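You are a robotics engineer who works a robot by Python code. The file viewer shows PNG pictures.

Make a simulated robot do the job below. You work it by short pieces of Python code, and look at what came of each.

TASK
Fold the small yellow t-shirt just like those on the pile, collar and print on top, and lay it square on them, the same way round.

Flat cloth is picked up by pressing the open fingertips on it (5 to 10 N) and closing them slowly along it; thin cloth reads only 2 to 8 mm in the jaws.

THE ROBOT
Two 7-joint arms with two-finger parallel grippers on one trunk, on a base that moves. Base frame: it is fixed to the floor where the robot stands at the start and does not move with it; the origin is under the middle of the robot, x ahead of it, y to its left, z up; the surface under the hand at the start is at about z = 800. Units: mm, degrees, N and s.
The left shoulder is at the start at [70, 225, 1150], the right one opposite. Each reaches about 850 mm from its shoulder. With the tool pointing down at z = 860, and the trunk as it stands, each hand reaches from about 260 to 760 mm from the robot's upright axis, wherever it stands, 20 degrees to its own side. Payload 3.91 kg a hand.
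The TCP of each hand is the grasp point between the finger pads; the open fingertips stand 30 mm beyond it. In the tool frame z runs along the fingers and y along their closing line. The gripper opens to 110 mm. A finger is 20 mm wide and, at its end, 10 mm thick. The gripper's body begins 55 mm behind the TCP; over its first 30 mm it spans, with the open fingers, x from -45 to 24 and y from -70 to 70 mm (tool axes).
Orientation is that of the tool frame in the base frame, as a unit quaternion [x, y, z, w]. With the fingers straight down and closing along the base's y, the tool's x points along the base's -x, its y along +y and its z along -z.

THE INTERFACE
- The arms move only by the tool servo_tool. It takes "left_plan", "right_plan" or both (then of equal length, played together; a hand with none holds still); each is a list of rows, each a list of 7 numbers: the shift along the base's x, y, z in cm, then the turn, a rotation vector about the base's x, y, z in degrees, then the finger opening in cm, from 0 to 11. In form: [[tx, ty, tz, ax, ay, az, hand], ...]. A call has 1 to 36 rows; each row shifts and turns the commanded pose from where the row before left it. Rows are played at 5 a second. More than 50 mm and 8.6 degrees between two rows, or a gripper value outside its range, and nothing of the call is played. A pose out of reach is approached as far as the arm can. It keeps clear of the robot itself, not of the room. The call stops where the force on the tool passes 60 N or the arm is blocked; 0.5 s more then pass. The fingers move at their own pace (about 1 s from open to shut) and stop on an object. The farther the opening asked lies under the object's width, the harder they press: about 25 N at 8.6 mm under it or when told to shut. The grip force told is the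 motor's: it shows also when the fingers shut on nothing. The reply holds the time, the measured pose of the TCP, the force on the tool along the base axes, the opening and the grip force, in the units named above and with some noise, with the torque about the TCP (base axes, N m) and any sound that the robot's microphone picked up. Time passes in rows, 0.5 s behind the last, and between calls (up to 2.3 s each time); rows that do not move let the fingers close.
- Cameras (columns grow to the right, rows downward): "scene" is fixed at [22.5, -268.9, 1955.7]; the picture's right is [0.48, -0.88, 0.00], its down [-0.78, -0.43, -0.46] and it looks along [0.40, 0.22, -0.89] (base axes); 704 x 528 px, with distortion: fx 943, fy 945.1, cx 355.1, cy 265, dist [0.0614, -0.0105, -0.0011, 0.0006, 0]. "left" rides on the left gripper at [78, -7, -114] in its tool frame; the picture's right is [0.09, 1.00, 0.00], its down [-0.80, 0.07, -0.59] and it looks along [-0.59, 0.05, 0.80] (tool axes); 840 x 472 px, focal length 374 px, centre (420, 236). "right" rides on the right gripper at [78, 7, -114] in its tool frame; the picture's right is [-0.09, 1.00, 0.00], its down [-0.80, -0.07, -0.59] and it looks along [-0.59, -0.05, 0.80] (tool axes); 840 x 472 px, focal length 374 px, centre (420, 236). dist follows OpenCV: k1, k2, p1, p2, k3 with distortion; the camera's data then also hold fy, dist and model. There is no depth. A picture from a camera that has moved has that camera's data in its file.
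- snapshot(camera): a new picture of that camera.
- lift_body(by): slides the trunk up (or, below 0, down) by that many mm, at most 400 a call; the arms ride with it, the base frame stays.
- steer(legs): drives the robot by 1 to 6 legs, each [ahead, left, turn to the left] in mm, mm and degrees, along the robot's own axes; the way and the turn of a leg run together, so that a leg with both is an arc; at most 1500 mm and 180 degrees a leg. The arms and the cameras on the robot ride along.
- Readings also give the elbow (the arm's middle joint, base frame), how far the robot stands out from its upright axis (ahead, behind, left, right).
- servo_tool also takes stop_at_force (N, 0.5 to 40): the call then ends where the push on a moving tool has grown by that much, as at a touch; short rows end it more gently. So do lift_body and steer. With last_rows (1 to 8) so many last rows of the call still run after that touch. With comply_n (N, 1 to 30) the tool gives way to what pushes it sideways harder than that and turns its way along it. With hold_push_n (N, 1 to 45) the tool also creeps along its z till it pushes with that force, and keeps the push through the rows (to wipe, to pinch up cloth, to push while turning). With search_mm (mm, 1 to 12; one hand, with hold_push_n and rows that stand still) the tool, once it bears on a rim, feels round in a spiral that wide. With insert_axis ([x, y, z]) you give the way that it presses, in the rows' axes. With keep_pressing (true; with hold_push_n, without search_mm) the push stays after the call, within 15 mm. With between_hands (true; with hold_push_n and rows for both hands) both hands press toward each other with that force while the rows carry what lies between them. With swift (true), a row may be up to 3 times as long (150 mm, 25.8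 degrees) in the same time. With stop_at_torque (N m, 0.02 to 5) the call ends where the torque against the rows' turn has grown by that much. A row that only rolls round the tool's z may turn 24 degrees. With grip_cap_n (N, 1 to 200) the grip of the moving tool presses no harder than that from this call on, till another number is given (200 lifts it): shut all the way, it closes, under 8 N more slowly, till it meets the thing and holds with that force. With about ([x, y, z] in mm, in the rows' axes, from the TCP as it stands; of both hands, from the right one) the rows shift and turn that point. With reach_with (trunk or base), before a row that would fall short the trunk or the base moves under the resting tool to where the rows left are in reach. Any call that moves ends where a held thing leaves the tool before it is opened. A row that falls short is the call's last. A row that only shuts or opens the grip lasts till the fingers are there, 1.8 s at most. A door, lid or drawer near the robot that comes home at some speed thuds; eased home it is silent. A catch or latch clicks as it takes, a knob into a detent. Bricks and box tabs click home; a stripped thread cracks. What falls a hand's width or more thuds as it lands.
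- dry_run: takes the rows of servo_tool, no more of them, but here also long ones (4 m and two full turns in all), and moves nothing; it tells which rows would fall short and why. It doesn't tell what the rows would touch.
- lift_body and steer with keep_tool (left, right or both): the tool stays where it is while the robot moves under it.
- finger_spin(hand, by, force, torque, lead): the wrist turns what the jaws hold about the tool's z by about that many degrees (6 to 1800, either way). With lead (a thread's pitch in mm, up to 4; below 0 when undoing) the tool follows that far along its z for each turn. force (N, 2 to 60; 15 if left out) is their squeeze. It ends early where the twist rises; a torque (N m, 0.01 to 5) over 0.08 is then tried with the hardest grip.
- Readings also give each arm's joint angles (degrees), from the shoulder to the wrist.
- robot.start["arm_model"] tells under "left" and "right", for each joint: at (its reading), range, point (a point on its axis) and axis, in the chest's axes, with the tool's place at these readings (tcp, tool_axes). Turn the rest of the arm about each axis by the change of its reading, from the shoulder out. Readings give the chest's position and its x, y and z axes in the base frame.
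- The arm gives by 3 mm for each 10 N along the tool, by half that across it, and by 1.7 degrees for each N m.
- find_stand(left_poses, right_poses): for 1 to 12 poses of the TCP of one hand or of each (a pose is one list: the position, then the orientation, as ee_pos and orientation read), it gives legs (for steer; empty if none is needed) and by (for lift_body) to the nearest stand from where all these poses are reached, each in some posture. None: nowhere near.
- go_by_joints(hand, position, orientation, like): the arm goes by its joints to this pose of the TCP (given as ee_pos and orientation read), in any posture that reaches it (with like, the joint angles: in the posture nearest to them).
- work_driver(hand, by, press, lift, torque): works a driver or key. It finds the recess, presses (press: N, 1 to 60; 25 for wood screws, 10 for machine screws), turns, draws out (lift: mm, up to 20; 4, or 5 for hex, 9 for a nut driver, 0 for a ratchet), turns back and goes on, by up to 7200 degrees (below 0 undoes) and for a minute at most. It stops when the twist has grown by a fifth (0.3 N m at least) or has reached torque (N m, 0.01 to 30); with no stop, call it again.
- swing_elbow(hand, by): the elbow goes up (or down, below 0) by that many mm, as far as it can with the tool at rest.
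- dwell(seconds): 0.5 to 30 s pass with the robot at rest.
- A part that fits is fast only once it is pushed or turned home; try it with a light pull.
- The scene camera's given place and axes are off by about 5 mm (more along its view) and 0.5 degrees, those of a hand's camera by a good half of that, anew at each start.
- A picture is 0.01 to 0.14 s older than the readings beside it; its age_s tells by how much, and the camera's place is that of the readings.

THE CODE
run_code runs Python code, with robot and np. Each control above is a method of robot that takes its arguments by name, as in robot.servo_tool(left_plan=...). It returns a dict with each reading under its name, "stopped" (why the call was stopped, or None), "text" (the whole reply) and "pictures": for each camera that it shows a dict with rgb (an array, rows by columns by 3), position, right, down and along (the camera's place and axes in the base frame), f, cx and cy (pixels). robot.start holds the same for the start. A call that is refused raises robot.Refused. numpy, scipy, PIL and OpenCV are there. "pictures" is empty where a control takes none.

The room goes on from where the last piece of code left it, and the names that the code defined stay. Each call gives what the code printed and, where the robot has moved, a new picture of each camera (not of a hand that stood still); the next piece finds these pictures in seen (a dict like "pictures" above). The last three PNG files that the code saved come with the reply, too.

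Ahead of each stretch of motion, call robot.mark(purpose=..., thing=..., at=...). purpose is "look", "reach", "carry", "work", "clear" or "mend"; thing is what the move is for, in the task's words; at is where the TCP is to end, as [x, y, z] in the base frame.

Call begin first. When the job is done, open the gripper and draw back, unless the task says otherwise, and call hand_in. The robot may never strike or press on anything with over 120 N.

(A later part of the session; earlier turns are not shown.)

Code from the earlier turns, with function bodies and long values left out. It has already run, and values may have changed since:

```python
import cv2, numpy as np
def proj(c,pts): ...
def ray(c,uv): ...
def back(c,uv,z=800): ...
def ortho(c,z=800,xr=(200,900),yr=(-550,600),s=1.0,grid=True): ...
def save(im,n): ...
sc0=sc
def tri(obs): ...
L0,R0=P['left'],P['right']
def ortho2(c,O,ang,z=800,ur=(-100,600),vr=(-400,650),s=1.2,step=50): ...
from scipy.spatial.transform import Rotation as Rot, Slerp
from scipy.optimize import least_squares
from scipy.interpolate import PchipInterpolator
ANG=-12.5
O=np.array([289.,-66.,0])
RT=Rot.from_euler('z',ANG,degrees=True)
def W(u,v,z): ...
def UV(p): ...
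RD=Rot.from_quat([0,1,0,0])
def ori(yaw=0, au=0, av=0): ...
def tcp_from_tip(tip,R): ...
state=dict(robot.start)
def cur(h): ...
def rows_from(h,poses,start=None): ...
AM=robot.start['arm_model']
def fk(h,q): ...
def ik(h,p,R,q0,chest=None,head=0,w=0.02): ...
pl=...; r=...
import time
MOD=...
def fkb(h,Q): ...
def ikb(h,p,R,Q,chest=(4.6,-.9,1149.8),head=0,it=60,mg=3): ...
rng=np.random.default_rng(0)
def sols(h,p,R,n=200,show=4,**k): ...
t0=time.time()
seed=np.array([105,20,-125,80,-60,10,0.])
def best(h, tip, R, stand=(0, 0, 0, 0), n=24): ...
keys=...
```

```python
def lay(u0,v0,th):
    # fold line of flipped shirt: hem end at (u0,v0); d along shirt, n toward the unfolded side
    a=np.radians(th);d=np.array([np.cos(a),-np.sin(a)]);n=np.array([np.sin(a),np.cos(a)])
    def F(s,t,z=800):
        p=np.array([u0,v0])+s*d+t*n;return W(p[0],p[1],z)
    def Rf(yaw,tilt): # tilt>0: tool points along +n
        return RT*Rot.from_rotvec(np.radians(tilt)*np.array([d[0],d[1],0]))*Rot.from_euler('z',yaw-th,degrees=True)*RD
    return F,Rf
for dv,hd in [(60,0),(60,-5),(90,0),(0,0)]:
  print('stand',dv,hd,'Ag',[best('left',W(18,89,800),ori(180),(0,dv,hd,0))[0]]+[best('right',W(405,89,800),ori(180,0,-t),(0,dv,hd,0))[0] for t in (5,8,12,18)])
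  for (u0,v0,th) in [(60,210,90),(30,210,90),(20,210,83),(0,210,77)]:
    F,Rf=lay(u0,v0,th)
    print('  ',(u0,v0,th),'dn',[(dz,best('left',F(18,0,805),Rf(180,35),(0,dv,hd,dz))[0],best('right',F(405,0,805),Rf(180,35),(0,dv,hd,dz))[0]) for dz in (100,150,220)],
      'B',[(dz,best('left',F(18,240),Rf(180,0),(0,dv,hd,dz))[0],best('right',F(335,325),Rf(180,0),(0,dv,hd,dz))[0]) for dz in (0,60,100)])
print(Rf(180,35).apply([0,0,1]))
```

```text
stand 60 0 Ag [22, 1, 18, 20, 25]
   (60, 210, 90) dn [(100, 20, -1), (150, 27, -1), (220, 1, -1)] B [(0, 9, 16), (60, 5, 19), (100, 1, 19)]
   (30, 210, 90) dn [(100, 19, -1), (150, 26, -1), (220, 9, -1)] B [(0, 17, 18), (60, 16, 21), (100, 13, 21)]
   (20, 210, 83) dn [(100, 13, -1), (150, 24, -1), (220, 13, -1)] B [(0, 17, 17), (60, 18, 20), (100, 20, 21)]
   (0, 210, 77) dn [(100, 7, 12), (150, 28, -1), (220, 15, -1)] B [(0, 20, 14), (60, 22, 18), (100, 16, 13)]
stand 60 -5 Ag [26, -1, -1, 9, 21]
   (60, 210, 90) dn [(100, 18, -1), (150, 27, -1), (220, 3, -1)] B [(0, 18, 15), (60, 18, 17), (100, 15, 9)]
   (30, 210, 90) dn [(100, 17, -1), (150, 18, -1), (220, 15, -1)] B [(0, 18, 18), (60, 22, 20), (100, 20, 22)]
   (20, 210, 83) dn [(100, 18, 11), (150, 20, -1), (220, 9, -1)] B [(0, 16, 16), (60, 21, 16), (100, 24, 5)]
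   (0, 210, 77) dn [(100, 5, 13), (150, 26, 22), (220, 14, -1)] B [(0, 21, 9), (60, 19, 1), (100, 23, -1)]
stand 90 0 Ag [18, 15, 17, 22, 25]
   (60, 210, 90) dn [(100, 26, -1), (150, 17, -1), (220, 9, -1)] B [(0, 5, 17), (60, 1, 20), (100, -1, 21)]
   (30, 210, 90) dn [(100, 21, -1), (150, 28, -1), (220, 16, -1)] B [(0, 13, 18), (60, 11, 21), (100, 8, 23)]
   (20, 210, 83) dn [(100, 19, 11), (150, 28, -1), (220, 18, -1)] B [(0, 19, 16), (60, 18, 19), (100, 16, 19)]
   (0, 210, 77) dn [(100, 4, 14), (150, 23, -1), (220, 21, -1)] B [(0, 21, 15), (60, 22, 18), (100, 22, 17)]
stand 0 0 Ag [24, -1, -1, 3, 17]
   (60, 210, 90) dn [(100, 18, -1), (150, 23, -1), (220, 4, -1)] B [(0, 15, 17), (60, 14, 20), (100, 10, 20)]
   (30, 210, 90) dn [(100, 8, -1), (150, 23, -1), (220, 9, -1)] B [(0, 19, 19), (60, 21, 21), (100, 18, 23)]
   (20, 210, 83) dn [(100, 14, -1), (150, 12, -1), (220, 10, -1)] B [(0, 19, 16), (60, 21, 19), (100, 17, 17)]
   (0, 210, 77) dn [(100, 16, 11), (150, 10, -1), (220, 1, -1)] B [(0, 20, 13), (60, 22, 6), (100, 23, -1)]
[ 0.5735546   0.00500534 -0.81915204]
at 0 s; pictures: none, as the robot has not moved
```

```python
def chest_of(st):
    du,dv,hd,dz=st
    return RT.apply([du,dv,0])+Rot.from_euler('z',hd,degrees=True).apply([4.6,-.9,1149.8+dz])
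for st in [(0,70,0,100),(0,70,0,160),(0,70,-12,100),(-80,70,0,100),(-120,70,0,60)]:
  for (u0,v0,th) in [(30,210,85)]:
    F,Rf=lay(u0,v0,th)
    for t in (15,25,35,45):
        R=Rf(180,t);print(st,t);sols('right',tcp_from_tip(F(405,0,805),R),R,chest=chest_of(st),head=st[2],show=2)
```

```text
(0, 70, 0, 100) 15
    [-46.  55.  19. 130. -62. -43.  12.] margin 14.0 elbow [ -20. -407. 1121.]
    [  79.   95. -123.  132.  -39.  -34.   28.] margin 12.0 elbow [  75. -457. 1241.]
(0, 70, 0, 100) 25
    [-39.  -8.  37. 132. -58. -58. -54.] margin 12.0 elbow [ -88. -129. 1006.]
    [  64.   99. -121.  134.  -10.  -40.    8.] margin 10.0 elbow [  54. -456. 1255.]
(0, 70, 0, 100) 35
    [-49. -11.  32. 133. -37. -43. -71.] margin 11.0 elbow [-126. -109. 1042.]
    [-45.  99. -35. 133.  33. -41.  -6.] margin 11.0 elbow [ 123. -455. 1265.]
(0, 70, 0, 100) 45
    [  42.   86. -132.  129.   57.  -35.  -27.] margin 15.0 elbow [ 100. -455. 1215.]
    [ -4.  87. -84. 129.  54. -34. -28.] margin 15.0 elbow [  85. -455. 1214.]
(0, 70, 0, 160) 15
    [-35.   7.  27. 120. -57. -63. -42.] margin 24.0 elbow [ -70. -200. 1056.]
    [-43.  60.   3. 121. -41. -43.   2.] margin 23.0 elbow [  -3. -417. 1188.]
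(0, 70, 0, 160) 25
    [-44.  -1.  26. 123. -33. -51. -66.] margin 21.0 elbow [-110. -161. 1081.]
    [  47.   87. -115.  124.    3.  -40.    6.] margin 20.0 elbow [ 104. -455. 1282.]
(0, 70, 0, 160) 35
    [  43.   83. -124.  122.   33.  -39.  -10.] margin 22.0 elbow [ 113. -452. 1264.]
    [ -2.  84. -77. 122.  31. -38. -14.] margin 22.0 elbow [  88. -453. 1258.]
(0, 70, 0, 160) 45
    [  19.   77. -109.  117.   56.  -34.  -24.] margin 27.0 elbow [ 108. -444. 1226.]
    [-31.  74. -54. 118.  47. -29. -31.] margin 26.0 elbow [  45. -440. 1219.]
(0, 70, -12, 100) 15
    [  3.  67. -31. 124. -64. -41.  24.] margin 20.0 elbow [   5. -439. 1128.]
    [ -20.   -1.   -3.  124.   64.  -88. -156.] margin 20.0 elbow [ -43. -142.  962.]
(0, 70, -12, 100) 25
    [-32.  14.  17. 128. -55. -61. -40.] margin 16.0 elbow [-112. -212.  993.]
    [-30.  59.  -4. 129. -42. -48.  -4.] margin 15.0 elbow [ -76. -404. 1106.]
(0, 70, -12, 100) 35
    [-39.  -8.  21. 130. -34. -52. -80.] margin 14.0 elbow [-126.  -94. 1008.]
    [-47.  46.   1. 131. -13. -44. -38.] margin 13.0 elbow [-142. -350. 1094.]
(0, 70, -12, 100) 45
    [  54.   79. -129.  128.   40.  -39.  -25.] margin 16.0 elbow [  24. -462. 1199.]
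    [  6.  81. -78. 128.  35. -37. -30.] margin 16.0 elbow [ -14. -455. 1185.]
(-80, 70, 0, 100) 15
    [-11.  76. -16. 118. -58. -32.  25.] margin 26.0 elbow [  11. -429. 1169.]
    [ 35.  84. -68. 119. -49. -28.  31.] margin 25.0 elbow [  41. -436. 1215.]
(-80, 70, 0, 100) 25
    [-29.  24.  24. 122. -61. -56. -23.] margin 22.0 elbow [-110. -267. 1004.]
    [-42.  78.   4. 124. -34. -37.  14.] margin 20.0 elbow [ -18. -433. 1193.]
(-80, 70, 0, 100) 35
    [-32.  -4.  31. 125. -40. -52. -66.] margin 19.0 elbow [-139. -131.  988.]
    [-45.  97. -15. 126.   5. -39.  10.] margin 18.0 elbow [  43. -438. 1259.]
(-80, 70, 0, 100) 45
    [  56.   88. -126.  124.   32.  -38.  -12.] margin 20.0 elbow [  24. -438. 1225.]
    [  8.  88. -78. 124.  31. -37. -13.] margin 20.0 elbow [  16. -438. 1221.]
(-120, 70, 0, 60) 15
    [  77.   82. -101.  117.  -57.  -21.   36.] margin 27.0 elbow [  24. -426. 1194.]
    [ 30.  81. -50. 116. -62. -24.  33.] margin 22.0 elbow [  10. -424. 1163.]
(-120, 70, 0, 60) 25
    [-24.  63.   9. 121. -60. -40.  13.] margin 23.0 elbow [ -70. -398. 1079.]
    [ 12.  88. -42. 123. -42. -31.  28.] margin 21.0 elbow [ -13. -430. 1193.]
(-120, 70, 0, 60) 35
    [-20.  -2.  36. 124. -56. -61. -55.] margin 20.0 elbow [-118. -130.  922.]
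    [-41.  54.  17. 126. -36. -43.  -9.] margin 18.0 elbow [-129. -378. 1070.]
(-120, 70, 0, 60) 45
    [-31.  -3.  31. 126. -36. -46. -68.] margin 18.0 elbow [-171. -128.  944.]
    [-41. 100. -21. 127.  19. -39.   4.] margin 17.0 elbow [  13. -427. 1234.]
at 0 s; pictures: none, as the robot has not moved
```

```python
st=(0,80,0,0)
Rr=ori(180,0,-8)
tipR=W(405,89,800)-Rr.apply([0,0,100])
print(best('right',tipR,Rr,st,n=100),best('right',W(405,89,800),Rr,st,n=100))
for t in (8,12,15):
    R_=ori(180,0,-t);print(t,best('right',W(395,89,900),R_,st,n=100))
qg=best('right',W(395,89,900),ori(180,0,-12),st,n=100)[1]
for qq in [qg]:
    Q=np.linspace(MOD['right']['q0'],qq,13);a,B,A,Pp=fkb('right',Q)
    for i in range(13): print(UV(a[i]+chest_of(st)).round(0),B[i][:,2].round(2),UV(Pp[i,3]+chest_of(st)).round(0))
print(best('left',W(18,89,900),ori(180),st,n=100))
print(best('left',W(18,89,800),ori(180),st,n=100))
```

```text
(16, array([ 108.,    6., -130.,   48.,  -67.,   32.,  -32.]), array([ 377., -161., 1231.])) (19, array([  92.,    1., -127.,   33.,  -64.,   26.,  -38.]), array([ 388., -137., 1152.]))
8 (16, array([ 107.,    5., -131.,   46.,  -67.,   33.,  -33.]), array([ 378., -156., 1228.]))
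12 (18, array([ 109.,    9., -128.,   55.,  -65.,   25.,  -29.]), array([ 374., -177., 1236.]))
15 (20, array([ 110.,   11., -126.,   60.,  -64.,   20.,  -26.]), array([ 371., -189., 1240.]))
[ 172. -116. 1069.] [ 0.01  0.   -1.  ] [ -68. -297. 1369.]
[ 197. -178. 1077.] [ 0.12  0.15 -0.98] [ -99. -347. 1334.]
[ 211. -226. 1060.] [ 0.21  0.3  -0.93] [-118. -384. 1286.]
[ 223. -249. 1021.] [ 0.28  0.43 -0.86] [-121. -407. 1230.]
[ 236. -240.  971.] [ 0.3   0.55 -0.78] [-107. -413. 1175.]
[ 250. -200.  922.] [ 0.27  0.66 -0.71] [ -78. -405. 1127.]
[ 263. -139.  883.] [ 0.2   0.72 -0.66] [ -37. -381. 1093.]
[272. -69. 856.] [ 0.1   0.75 -0.66] [   8. -346. 1077.]
[278.  -3. 841.] [-0.    0.71 -0.7 ] [  52. -301. 1081.]
[286.  47. 836.] [-0.07  0.61 -0.79] [  89. -250. 1104.]
[306.  78. 843.] [-0.07  0.44 -0.89] [ 112. -197. 1141.]
[342.  90. 872.] [ 0.03  0.22 -0.98] [ 118. -143. 1188.]
[392.  90. 935.] [ 0.21 -0.03 -0.98] [ 107.  -91. 1238.]
(23, array([ 123.,    0., -107.,  115.,  -61.,   23.,   13.]), array([ 342.,  285., 1310.]))
(20, array([ 105.,   -3., -113.,  110.,  -63.,    6.,    9.]), array([ 378.,  270., 1220.]))
at 0 s; pictures: none, as the robot has not moved
```

```python
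def upd(r,show=True):
    global state
    for k,v in r.items():
        if k not in('pictures','text'): state[k]=v
    if show:
        print('t',r.get('t'),'stopped',r.get('stopped'),'base',state['robot x, y, heading'],'chest z',state['chest position'][2])
        for h in('left','right'):
            p,R=cur(h);print(' ',h,'tip uv',UV(p+R.apply([0,0,30])).round(1),'F',state[h+'_force'],'open',state[h+'_opening'],'grip',state[h+'_gripper_force'],'q',np.round(state[h+'_joint angles']))
        for l in r['text'].split('\n'):
            if not any(l.startswith(x) for x in('left_','right_','t:','trunk travel','robot x','stands out','chest ','at ')): print('  |',l)
    return r
R_=ori(180,0,-12);p_=tcp_from_tip(W(385,89,950),R_)
robot.mark(purpose='reach',thing='small yellow t-shirt, left shoulder',at=list(map(float,p_)))
r=upd(robot.steer(legs=[[17,78,0]]))
try:
    r=upd(robot.go_by_joints(hand='right',position=list(map(float,p_)),orientation=list(map(float,R_.as_quat())),like=[114,12,-128,56,-65,28,-27]))
except robot.Refused as e: print('refused',e)
```

```text
t 1.7 stopped None base [16.0, 82.5, 0.0] chest z 1149.8
  left tip uv [ 220.6  350.4 1008.8] F [-1.2, 1.3, -0.7] open 109.9 grip 0.0 q [ 131.   16. -131.   78.  -73.   44.  144.]
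  right tip uv [ 175.8 -112.3 1035.8] F [0.7, 0.2, -1.1] open 109.9 grip 0.2 q [-14. 138.  26. 115. -70.  43. 141.]
t 7.5 stopped None base [16.0, 82.3, -0.1] chest z 1149.8
  left tip uv [ 220.7  349.9 1009. ] F [-1.4, 1.0, -0.4] open 109.9 grip 0.0 q [ 132.   16. -131.   79.  -73.   44.  144.]
  right tip uv [384.6  88.2 949.8] F [-0.3, 1.2, -1.1] open 109.9 grip 0.1 q [ 116.   11. -126.   60.  -70.   27.  -28.]
at 8 s; pictures: scene, right, left
```

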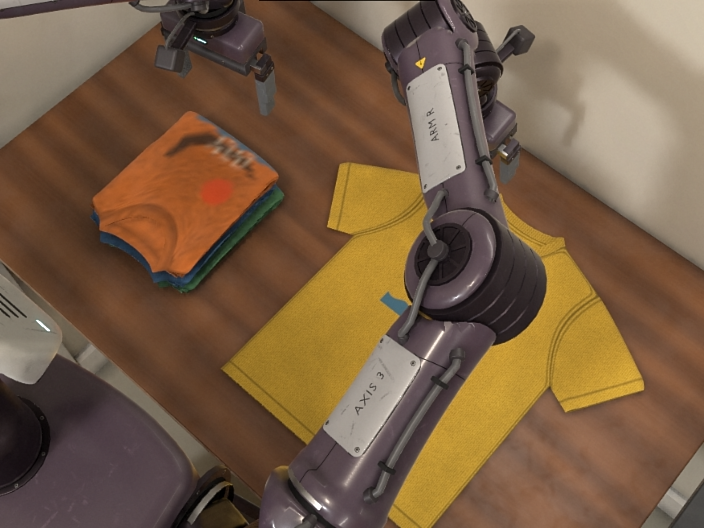

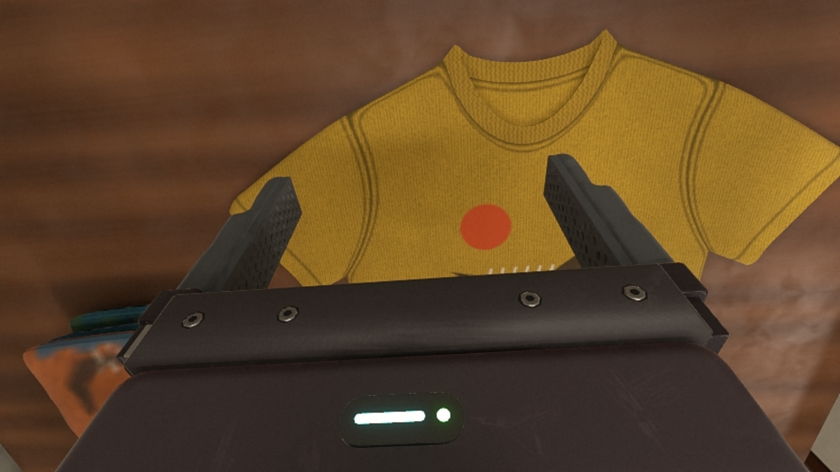

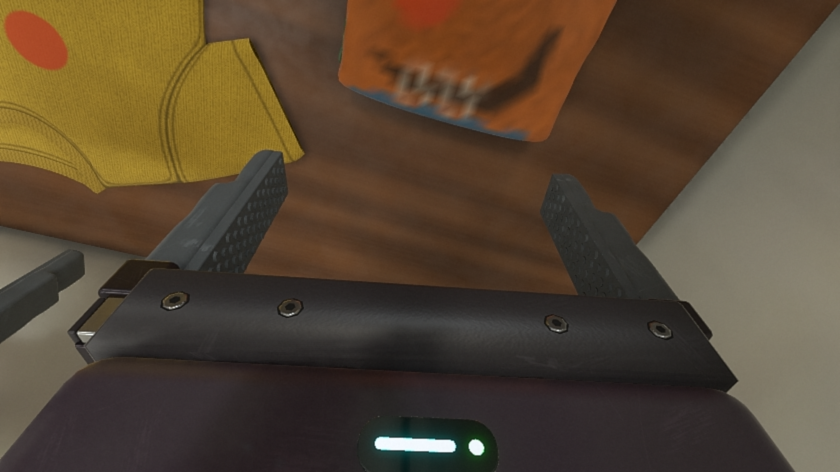

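```python
S1,L1,R1=dict(seen['scene']),dict(seen['left']),dict(seen['right'])
views={'S0':('scene',sc0),'S1':('scene',S1),'L0':('left',L0),'R0':('right',R0),'L1':('left',L1),'R1':('right',R1)}
kw=dict(O=(289,-66),ang=ANG,z=803,ur=(150,520),vr=(-300,520),s=1.7)
save(np.vstack([ortho2(R1,**kw),ortho2(L1,**kw)]),'a.png')
save(np.vstack([ortho2(S1,**kw),ortho2(R0,**kw)]),'b.png')
```

```text
at 8 s; pictures: a.png, b.png
```

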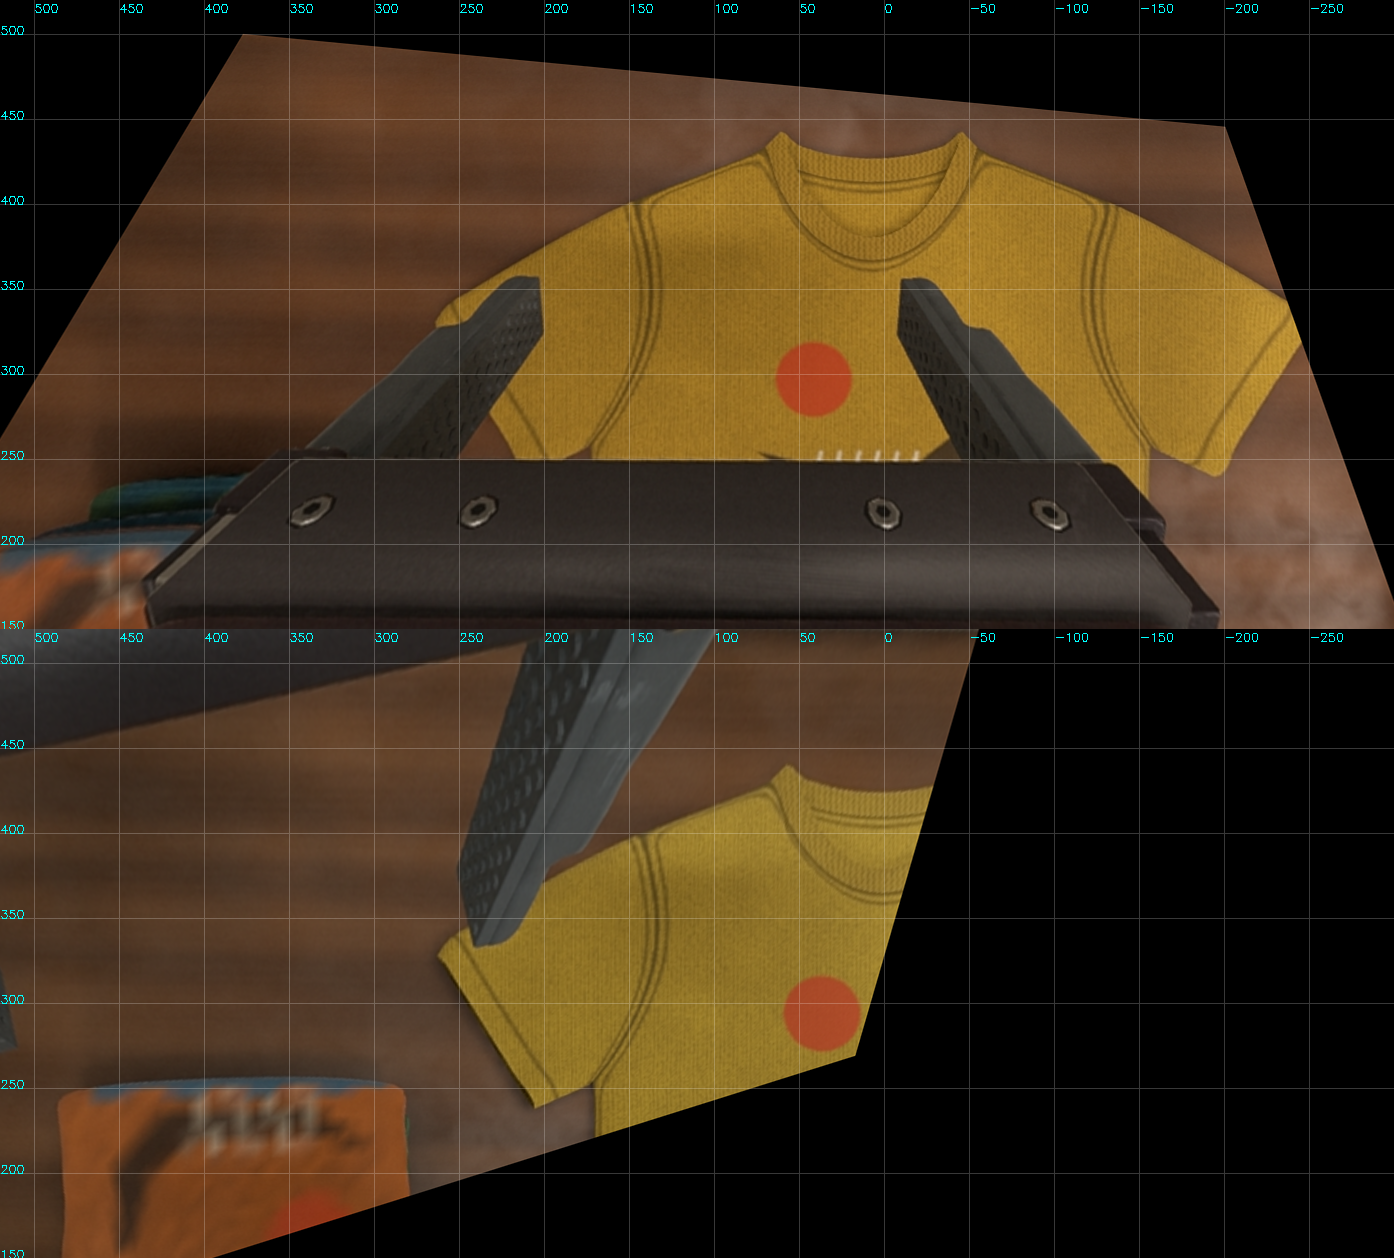

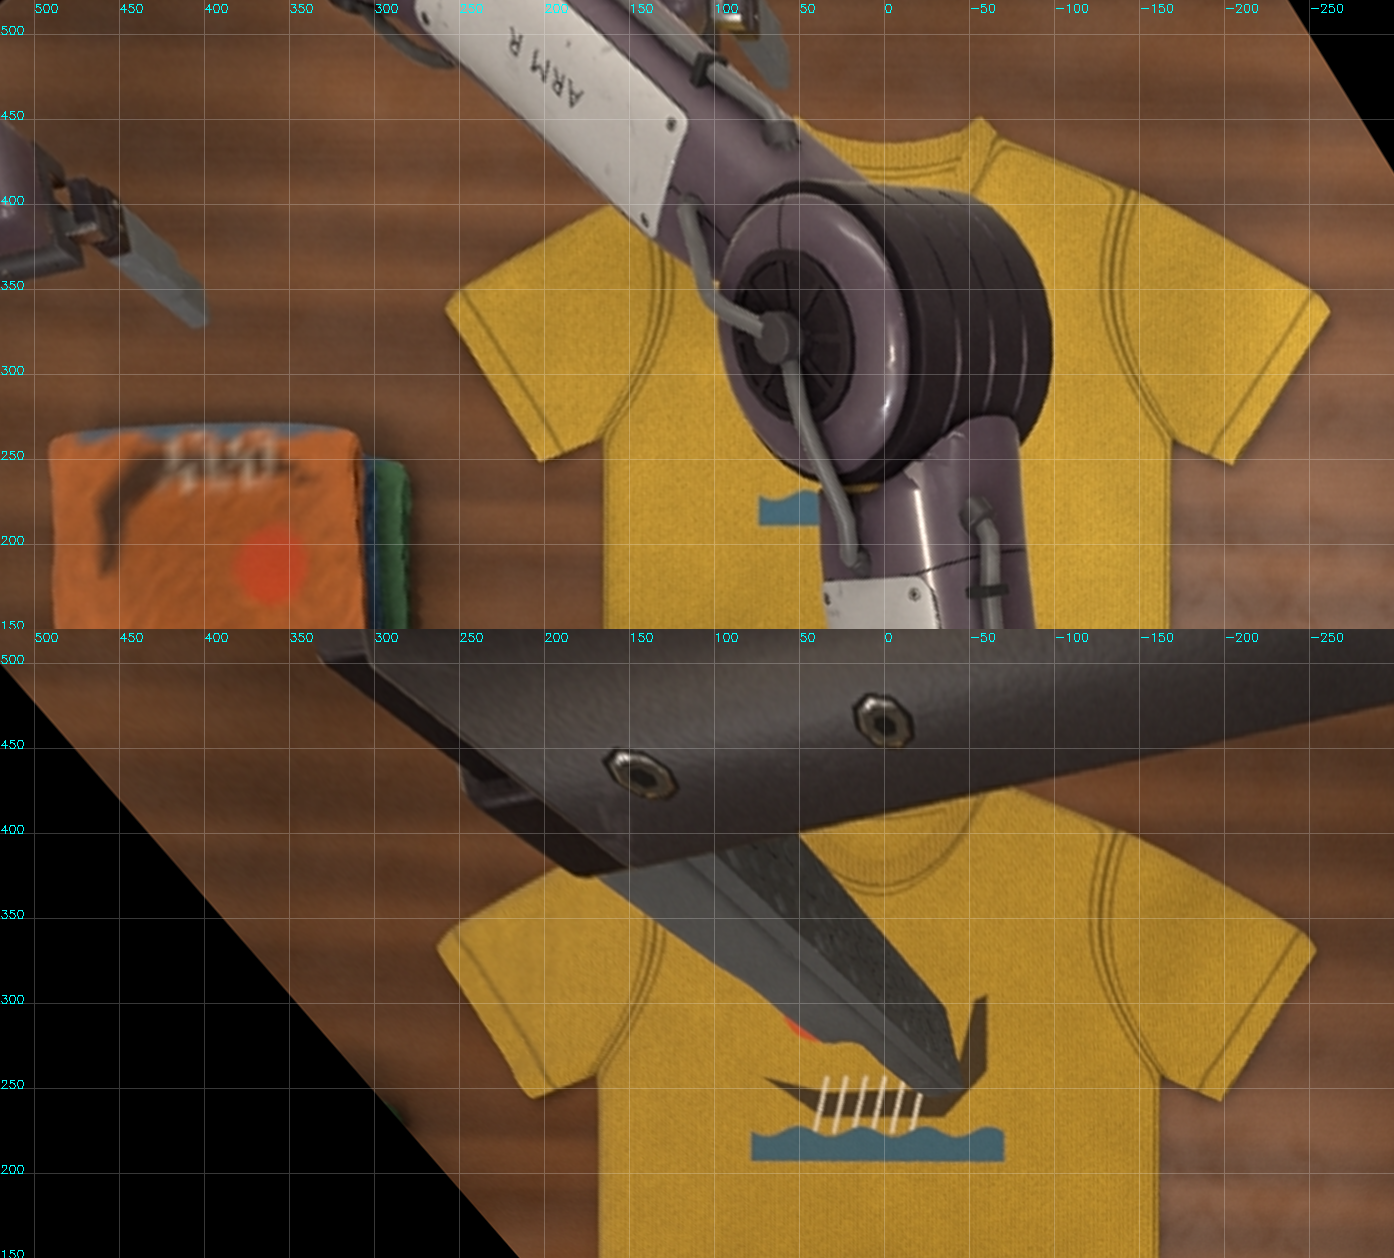

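```python
def patch(c,u,v,z,half,s=2):
    a=np.arange(half,-half-1e-6,-1/s);U,V=np.meshgrid(u+a,v+a,indexing='ij')
    pts=O+RT.apply(np.stack([U.ravel(),V.ravel(),0*U.ravel()],1))+[0,0,z]
    uv=proj(c,pts).reshape(U.shape+(2,)).astype(np.float32)
    return cv2.remap(np.ascontiguousarray(c['rgb']),uv[...,0],uv[...,1],cv2.INTER_LINEAR)
feats=[(339,258),(250,203),(263,165),(410,138),(450,53),(450,-57),(305,33),(212,74),(212,-75),(338,-261),(248,-204),(262,-168),(408,-140),(258,62),(308,-63),(243,5),(2,165),(375,0)]
obs=[]
def match(name,cam,c,ref,fs,thr=.9):
    out=[]
    for i,(u,v) in enumerate(fs):
        rf=ref(i)
        T=cv2.GaussianBlur(patch(rf,u,v,803,14 if i!=6 else 26),(0,0),1.5)[...,1].astype(np.float32)
        I=cv2.GaussianBlur(patch(c,u,v,803,(14 if i!=6 else 26)+16),(0,0),2)[...,1].astype(np.float32)
        m=cv2.matchTemplate(I,T,cv2.TM_CCOEFF_NORMED);_,mx,_,(x,y)=cv2.minMaxLoc(m)
        if mx>thr and 0<x<m.shape[1]-1 and 0<y<m.shape[0]-1:
            du,dv=16-y/2,16-x/2
            out.append((name,cam,c,i,proj(c,W(u+du,v+dv,803))[0],du,dv,mx))
    return out
refv=lambda i: S1 if i in(5,9,10,11,12) else sc0
for n,(cam,c) in views.items():
    if cam=='scene': continue
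    o=match(n,cam,c,refv,feats);print(n,[(x[3],x[5],x[6],round(x[7],2)) for x in o]);obs+=o
```

```text
L0 [(0, -9.5, 3.5, 1.0), (1, -9.5, 2.5, 0.95), (2, -9.5, 4.0, 0.98), (4, -11.5, 5.0, 0.97), (5, -11.5, 5.0, 0.98), (6, -10.0, 3.5, 1.0), (13, -10.0, 3.5, 1.0), (17, -10.5, 3.5, 0.99)]
R0 [(0, -6.0, 5.0, 1.0), (1, -5.0, 6.0, 0.99), (2, -4.5, 4.0, 0.99), (7, -4.0, 4.5, 1.0), (8, -3.5, 5.5, 1.0), (9, -5.5, 8.0, 1.0), (10, -4.0, 7.0, 0.99), (11, -4.0, 7.0, 0.99), (12, -6.5, 7.0, 0.99), (13, -4.5, 4.5, 1.0), (14, -5.0, 5.5, 1.0), (15, -4.0, 5.0, 0.99)]
L1 [(0, -9.5, 3.0, 0.99), (1, -9.5, 1.5, 0.91), (2, -9.5, 4.0, 0.98), (3, -10.5, 3.0, 0.99), (4, -11.5, 5.5, 0.99)]
R1 [(1, -1.5, 11.5, 0.94), (3, -8.5, 7.0, 0.99), (4, -9.5, 8.5, 0.98), (5, -9.0, 11.0, 0.97), (6, -7.0, 8.5, 0.99), (10, -8.0, 8.0, 0.91), (11, -5.0, 12.5, 0.99), (12, -9.0, 11.0, 0.99), (17, -8.5, 9.0, 0.96)]
at 8 s; pictures: none, as the robot has not moved
```

```python
obs=[o for o in obs if o[7]>0.965]
CAL={k:np.zeros(6) for k in('scene','left','right')}
def fix(cam,c,x=None):
    x=CAL[cam] if x is None else x
    M=np.array([c['right'],c['down'],c['along']]).T
    M2=M@Rot.from_rotvec(np.radians(x[3:])).as_matrix()
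    d=dict(c);d['position']=np.array(c['position'])+M@x[:3];d['right'],d['down'],d['along']=M2.T
    return d
sobs=[(i,proj(sc0,W(u,v,803))[0]) for i,(u,v) in enumerate(feats)]
def bundle(obs,zprior=(802,5)):
    def f(x):
        cal={'scene':x[:6],'left':x[6:12],'right':x[12:18]};z=x[18];pts=x[19:].reshape(-1,2)
        Pw=np.array([W(u,v,z) for u,v in pts]);res=[]
        res.append(((proj(fix('scene',sc0,cal['scene']),Pw)-np.array([s[1] for s in sobs]))/.5).ravel())
        for n,cam,c,i,px,*_ in obs: res.append((proj(fix(cam,c,cal[cam]),Pw[i])[0]-px)/.8)
        res+= [x[:6]/[4,4,8,.4,.4,.4],x[6:12]/[2,2,3,.25,.25,.25],x[12:18]/[2,2,3,.25,.25,.25],[(z-zprior[0])/zprior[1]]]
        return np.concatenate(res)
    s=least_squares(f,np.r_[np.zeros(18),803,np.array(feats,float).ravel()],loss='soft_l1')
    CAL.update(scene=s.x[:6],left=s.x[6:12],right=s.x[12:18]);print('rms',np.sqrt((s.fun**2).mean()),'z',s.x[18],{k:v.round(2) for k,v in CAL.items()})
    return s.x[19:].reshape(-1,2)
pts=bundle(obs);print(pts.round(1))
S=fix('scene',sc0);l0=fix('left',L0);l1=fix('left',L1)
def triu(o):
    p,e=tri(o);return UV(p).round(1),e
print('boat tip',triu([(S,(164.5,155)),(l0,(665,66)),(l1,(561,28))]))
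print('corner R',triu([(S,(278,175)),(l0,(444,112)),(l1,(339,79))]))
print('corner L',triu([(S,(190.5,111.5)),(l0,(630,167)),(l1,(545,140))]))
print('wave end',triu([(S,(197,115)),(l0,(617,162)),(l1,(528,134))]))
save(ortho2(S,(289,-66),ANG,z=850,ur=(-30,290),vr=(230,510),s=3,step=20),'a.png')
save(np.vstack([ortho2(c,(289,-66),ANG,z=850,ur=(130,290),vr=(230,510),s=3,step=20) for c in (l0,l1)]),'b.png')
```

```text
rms 0.4463269891518026 z 801.2221975674387 {'scene': array([-0.25,  0.  ,  2.73, -0.04, -0.41, -0.01]), 'left': array([ 2.37,  0.99,  2.53, -0.21,  0.09, -0.13]), 'right': array([ 1.37, -0.65, -3.17,  0.09, -0.11, -0.05])}
[[ 332.3  265.3]
 [ 243.3  210.7]
 [ 256.8  172.3]
 [ 403.3  145. ]
 [ 443.    60.8]
 [ 443.3  -49. ]
 [ 298.6   40. ]
 [ 206.    81. ]
 [ 206.4  -68. ]
 [ 331.9 -253.3]
 [ 242.3 -196.7]
 [ 256.5 -160.3]
 [ 401.1 -132.4]
 [ 251.6   68.8]
 [ 301.9  -55.8]
 [ 237.1   12. ]
 [  -3.9  171.7]
 [ 368.4    7.1]]
boat tip (array([154.4, 431.9, 861.9]), [array([-1.2, -0.9]), array([-2.3,  0.1]), array([-0.9, -0.5])])
corner R (array([235.9, 293.4, 854.6]), [array([-0.7,  0.4]), array([-0.7,  0.5]), array([-0.2,  0.9])])
corner L (array([232.6, 464.5, 852.2]), [array([-1.9, -0.8]), array([-1.7, -0.2]), array([-2. ,  0.2])])
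wave end (array([229.4, 444.7, 862.8]), [array([-1.4,  0.2]), array([-0.8,  0.7]), array([-1.6,  0.6])])
at 8 s; pictures: a.png, b.png
```

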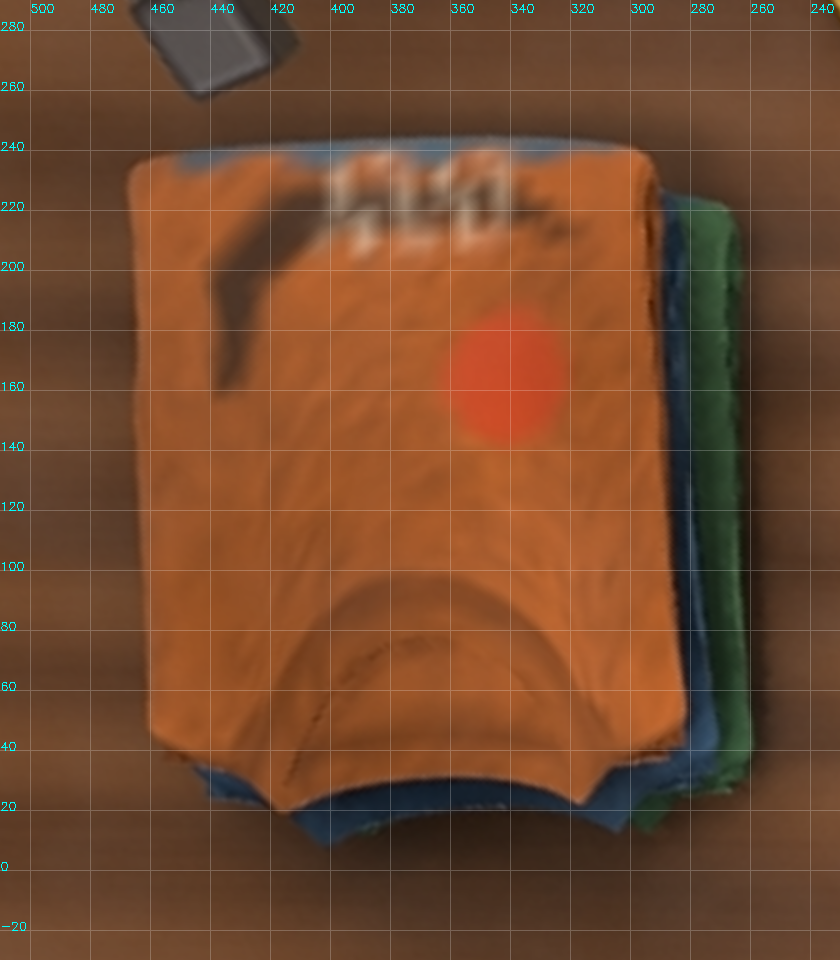

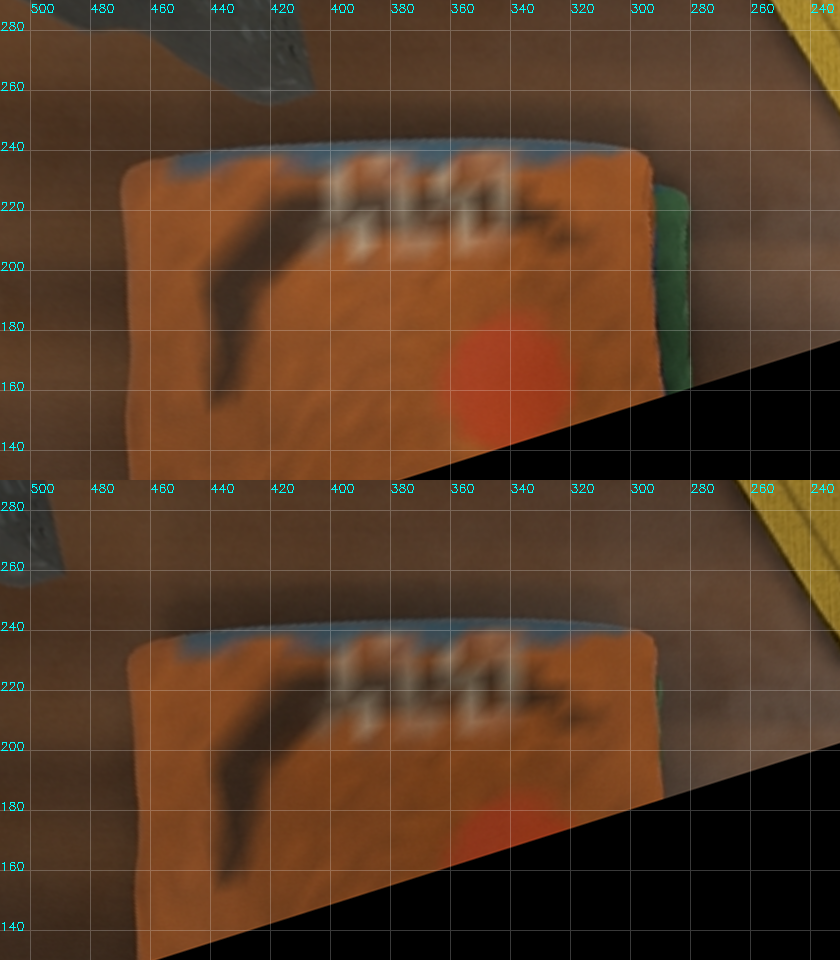

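```python
from scipy.interpolate import CubicSpline
def ease(n,a=0.2):
    t=np.linspace(0,1,401);v=np.minimum(1,np.minimum(t,1-t)/a+0.12);s=np.r_[0,np.cumsum((v[1:]+v[:-1])/2)];s/=s[-1]
    return np.interp(np.linspace(0,1,n+1)[1:],t,s)
def key_now(h,yaw_hint):
    p,R=cur(h);tip=UV(p+R.apply([0,0,30]))
    s=least_squares(lambda x:(ori(*x)*R.inv()).as_rotvec(),[yaw_hint,0,0])
    return [*tip,*s.x,min(110,max(0,state[h+'_opening']))]
def pose_of(k):
    R=ori(*k[3:6]);return (tcp_from_tip(W(*k[:3]),R),R,float(np.clip(k[6],0,110)))
def path(keys,n,ts=None,a=0.2):
    K=np.array(keys,float);ts=np.linspace(0,1,len(K)) if ts is None else np.array(ts,float)
    return PchipInterpolator(ts,K)(ease(n,a))
def rows(h,ks): return rows_from(h,[pose_of(k) for k in ks])
def lim(rs):
    a=np.array(rs);return round(np.linalg.norm(a[:,:3],axis=1).max()*10,1),round(np.linalg.norm(a[:,3:6],axis=1).max(),1)
def go(kl=None,kr=None,dry=False,force=False,**kw):
    pl={}
    if kl is not None: pl['left_plan']=rows('left',kl)
    if kr is not None: pl['right_plan']=rows('right',kr)
    print('max step',{k:lim(v) for k,v in pl.items()})
    d=robot.dry_run(**pl);bad=any('short' in k for k in d.keys() if d[k]) 
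    if dry or bad: print('DRY:',d['text'])
    if dry or (bad and not force): return None
    return upd(robot.servo_tool(**pl,**kw))
def mark(purpose,thing,k): robot.mark(purpose=purpose,thing=thing,at=[float(x) for x in pose_of(k)[0]])
kl=path([key_now('left',12),[80,170,960,-100,0,0,60],[13,93,840,-180,0,0,44]],30,[0,.58,1],a=.15)
kr=path([key_now('right',180),[398,93,840,180,0,-7,44]],30)
go(kl,kr,dry=True)
```

```text
max step {'left_plan': (np.float64(17.1), np.float64(7.4)), 'right_plan': (np.float64(4.4), np.float64(0.2))}
DRY: every row is in reach
at 8 s; pictures: scene
```

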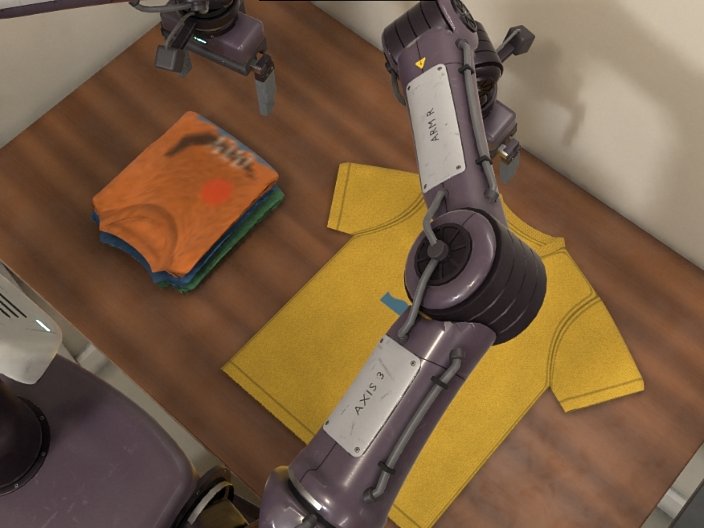

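```python
kl=path([key_now('left',12),[80,170,950,-100,0,0,60],[13,93,825,-180,0,0,44]],27,[0,.58,1],a=.15)
kr=path([key_now('right',180),[398,93,825,180,0,-6,44]],27)
mark('reach','small yellow t-shirt, left fold line at hem and shoulder',kl[-1])
r=go(kl,kr)
```

```text
max step {'left_plan': (np.float64(18.9), np.float64(8.2)), 'right_plan': (np.float64(5.5), np.float64(0.2))}
t 14.2 stopped None base [16.0, 82.3, -0.1] chest z 1149.7
  left tip uv [ 10.8  93.6 825.1] F [-1.6, 0.5, -0.6] open 45.2 grip 0.3 q [ 129.  -11. -123.  116.  -38.   19.   22.]
  right tip uv [398.4  93.  824.8] F [2.1, 0.4, -0.9] open 44.2 grip 0.0 q [  98.    3. -130.   41.  -64.   29.  -34.]
  | left joints allow a turn about the tool's z of: [30.0, -160.0]
  | right joints allow a turn about the tool's z of: [240.0, -150.0]
at 14 s; pictures: scene, right, left
```

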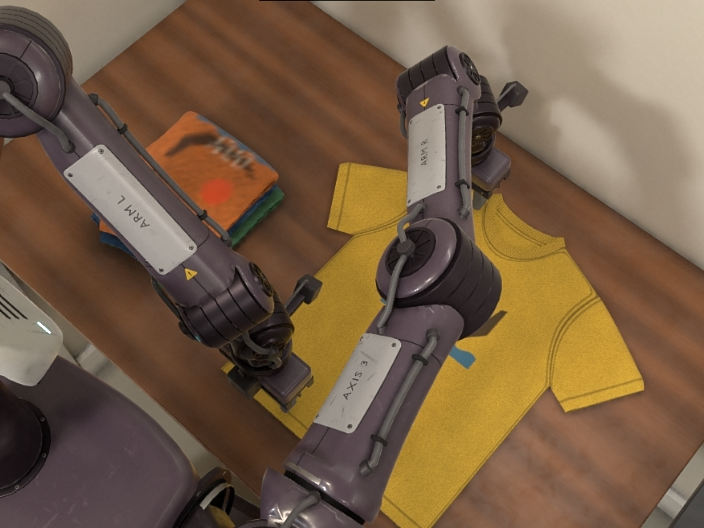

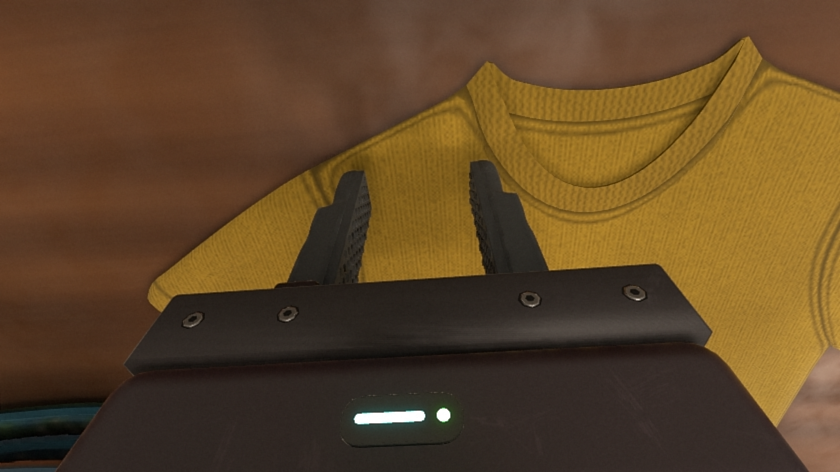

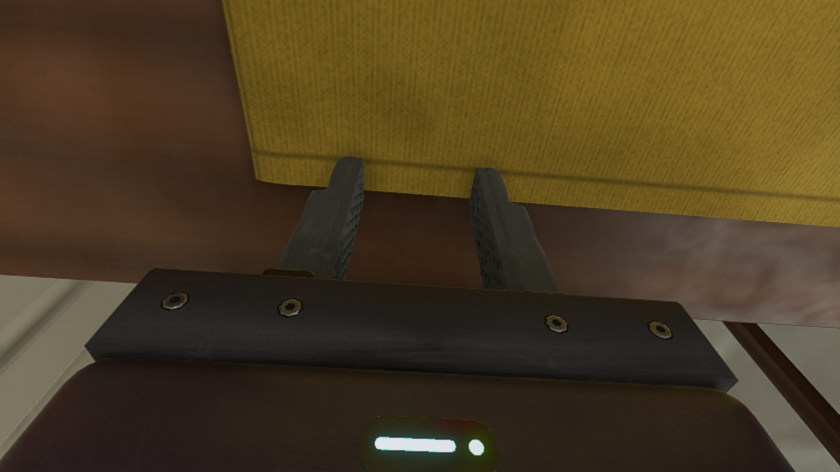

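```python
L2,R2=dict(seen['left']),dict(seen['right'])
def drawtips(im,h,ur,vr,s):
    p,R=cur(h);g=state[h+'_opening']/2
    for sg in(1,-1):
        q=[UV(p+R.apply([x,sg*y,30])) for x,y in((10,g),(-10,g),(-10,g+10),(10,g+10))]
        cv2.polylines(im,[np.array([[(vr[1]-a[1])*s,(ur[1]-a[0])*s] for a in q]).round().astype(np.int32)],True,(255,0,255),1)
    return im
def oview(cam,c,ur,vr,s,z=802,step=20,tips=True):
    im=ortho2(fix(cam,c),(289,-66),ANG,z=z,ur=ur,vr=vr,s=s,step=step)
    if tips:
        for h in('left','right'): drawtips(im,h,ur,vr,s)
    return im
save(np.vstack([oview('right',R2,(330,460),(-80,220),4),oview('left',L2,(-60,70),(-80,220),4)]),'a.png')
def pair(c,th,z,tilt,half,g=0):
    a=np.radians(th);d=np.array([np.cos(a),-np.sin(a)]);c=np.array(c,float)
    au,av=tilt*d
    return [*(c-half*d),z,-180-th,au,av,g],[*(c+half*d),z,180-th,au,av,g]
ks=[pair((205,93),0,870,0,193),pair((280,80),30,1030,10,193),pair((380,50),70,1150,35,193),pair((450,25),85,1170,50,193),pair((260,20),85,1000,45,193),pair((70,15),85,815,30,193)]
ks[0][1][5]=-6
for n in range(2,7):
    r=robot.dry_run(left_plan=rows('left',[k[0] for k in ks[:n]]),right_plan=rows('right',[k[1] for k in ks[:n]]));print(n,r['text'])
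```

```text
2 every row is in reach
3 right hand would fall short: row 3 (row 3: joint 5, 6 at its end (1 is at the shoulder); short by 128.0 mm and 36.0 degrees; another posture of the arm reaches the last pose; with reach_with the robot looks for a place from which the rows are in reach)
4 right hand would fall short: row 3, 4 (row 3: joint 5, 6 at its end (1 is at the shoulder); short by 128.0 mm and 36.0 degrees; another posture of the arm reaches the last pose; with reach_with the robot looks for a place from which the rows are in reach)
5 right hand would fall short: row 3, 4, 5 (row 3: joint 5, 6 at its end (1 is at the shoulder); short by 128.0 mm and 36.0 degrees; another posture of the arm reaches the last pose; with reach_with the robot looks for a place from which the rows are in reach)
6 right hand would fall short: row 3, 4, 5, 6 (row 3: joint 5, 6 at its end (1 is at the shoulder); short by 128.0 mm and 36.0 degrees; the last pose is in reach with the trunk moved by 50.0 mm; with reach_with the robot looks for a place from which the rows are in reach)
at 14 s; pictures: scene, a.png
```

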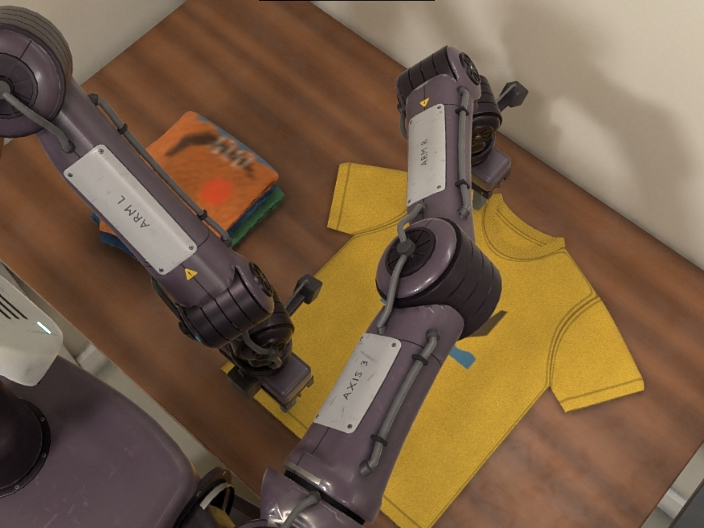

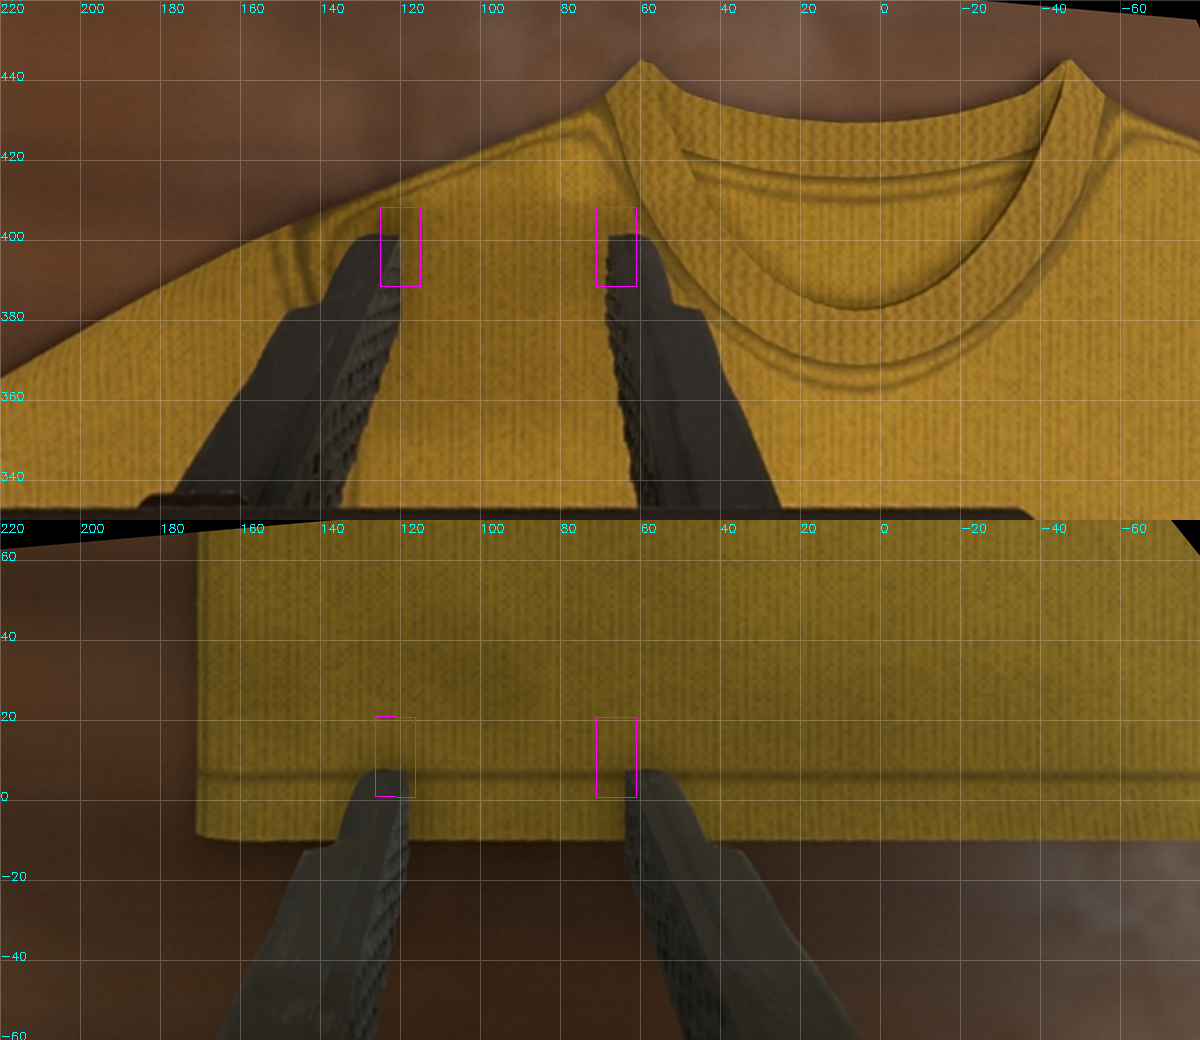

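```python
def pairs(P_,g=0):
    o=[pair((p[0],p[1]),p[2],p[3],p[4],p[5],g) for p in P_]
    return np.array([x[0] for x in o]),np.array([x[1] for x in o])
def trial(keys,dz,n=30):
    K=np.array(keys,float);K[:,3]-=dz
    Pp=PchipInterpolator(np.linspace(0,1,len(K)),K)(np.linspace(0,1,n+1)[1:])
    a,b=pairs(Pp)
    r=robot.dry_run(left_plan=rows('left',a),right_plan=rows('right',b));print(dz,r['text'])
for dz in(120,160,200):
  for tt in (25,35):
    trial([(204,93,0,840+dz,0,194),(270,70,35,1100,10,194),(370,40,70,1160,30,194),(450,20,85,1175,45,194),(260,15,85,1000,40,194),(70,10,85,815,tt,194),(30,10,85,815,tt,194)],dz,36)
```

```text
120 every row is in reach
120 every row is in reach
160 every row is in reach
160 every row is in reach
200 every row is in reach
200 every row is in reach
at 14 s; pictures: scene
```

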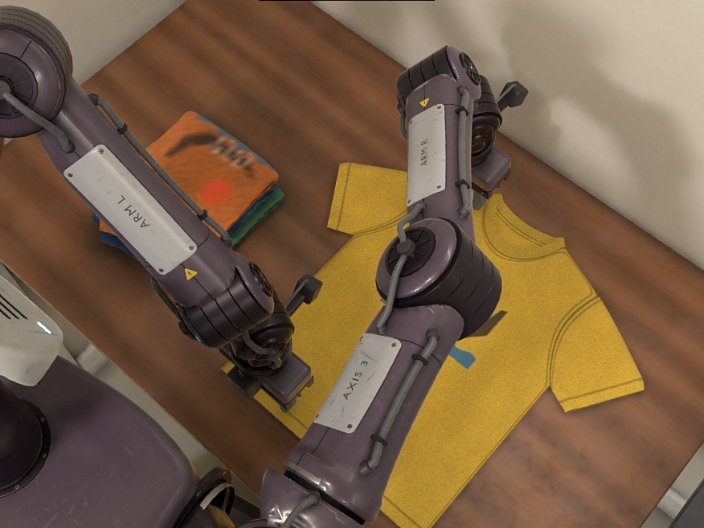

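```python
mark('reach','small yellow t-shirt, left fold line at hem and shoulder',[10,93.5,802,-180,0,0,44])
dl=RT.apply([-.1,0,0])
lp=[[dl[0]/3,dl[1]/3,-.5,0,0,0,4.4]]*3+[[0,0,0,0,0,0,4.4]]*7
rp=[[0,0,-.5,0,0,0,4.4]]*3+[[0,0,0,0,0,0,4.4]]*7
r=upd(robot.servo_tool(left_plan=[list(map(float,x)) for x in lp],right_plan=rp,hold_push_n=7))
```

```text
t 16.3 stopped None base [16.0, 82.3, -0.1] chest z 1149.7
  left tip uv [  9.9  92.9 802.5] F [-1.3, 0.4, 6.1] open 42.2 grip 0.2 q [ 126.  -13. -126.  115.  -37.   16.   21.]
  right tip uv [399.9  92.7 803.6] F [1.8, 1.1, 6.4] open 44.2 grip 0.0 q [  96.    2. -131.   38.  -62.   29.  -34.]
  | left joints allow a turn about the tool's z of: [20.0, -160.0]
  | right joints allow a turn about the tool's z of: [240.0, -150.0]
at 16 s; pictures: scene, right, left
```

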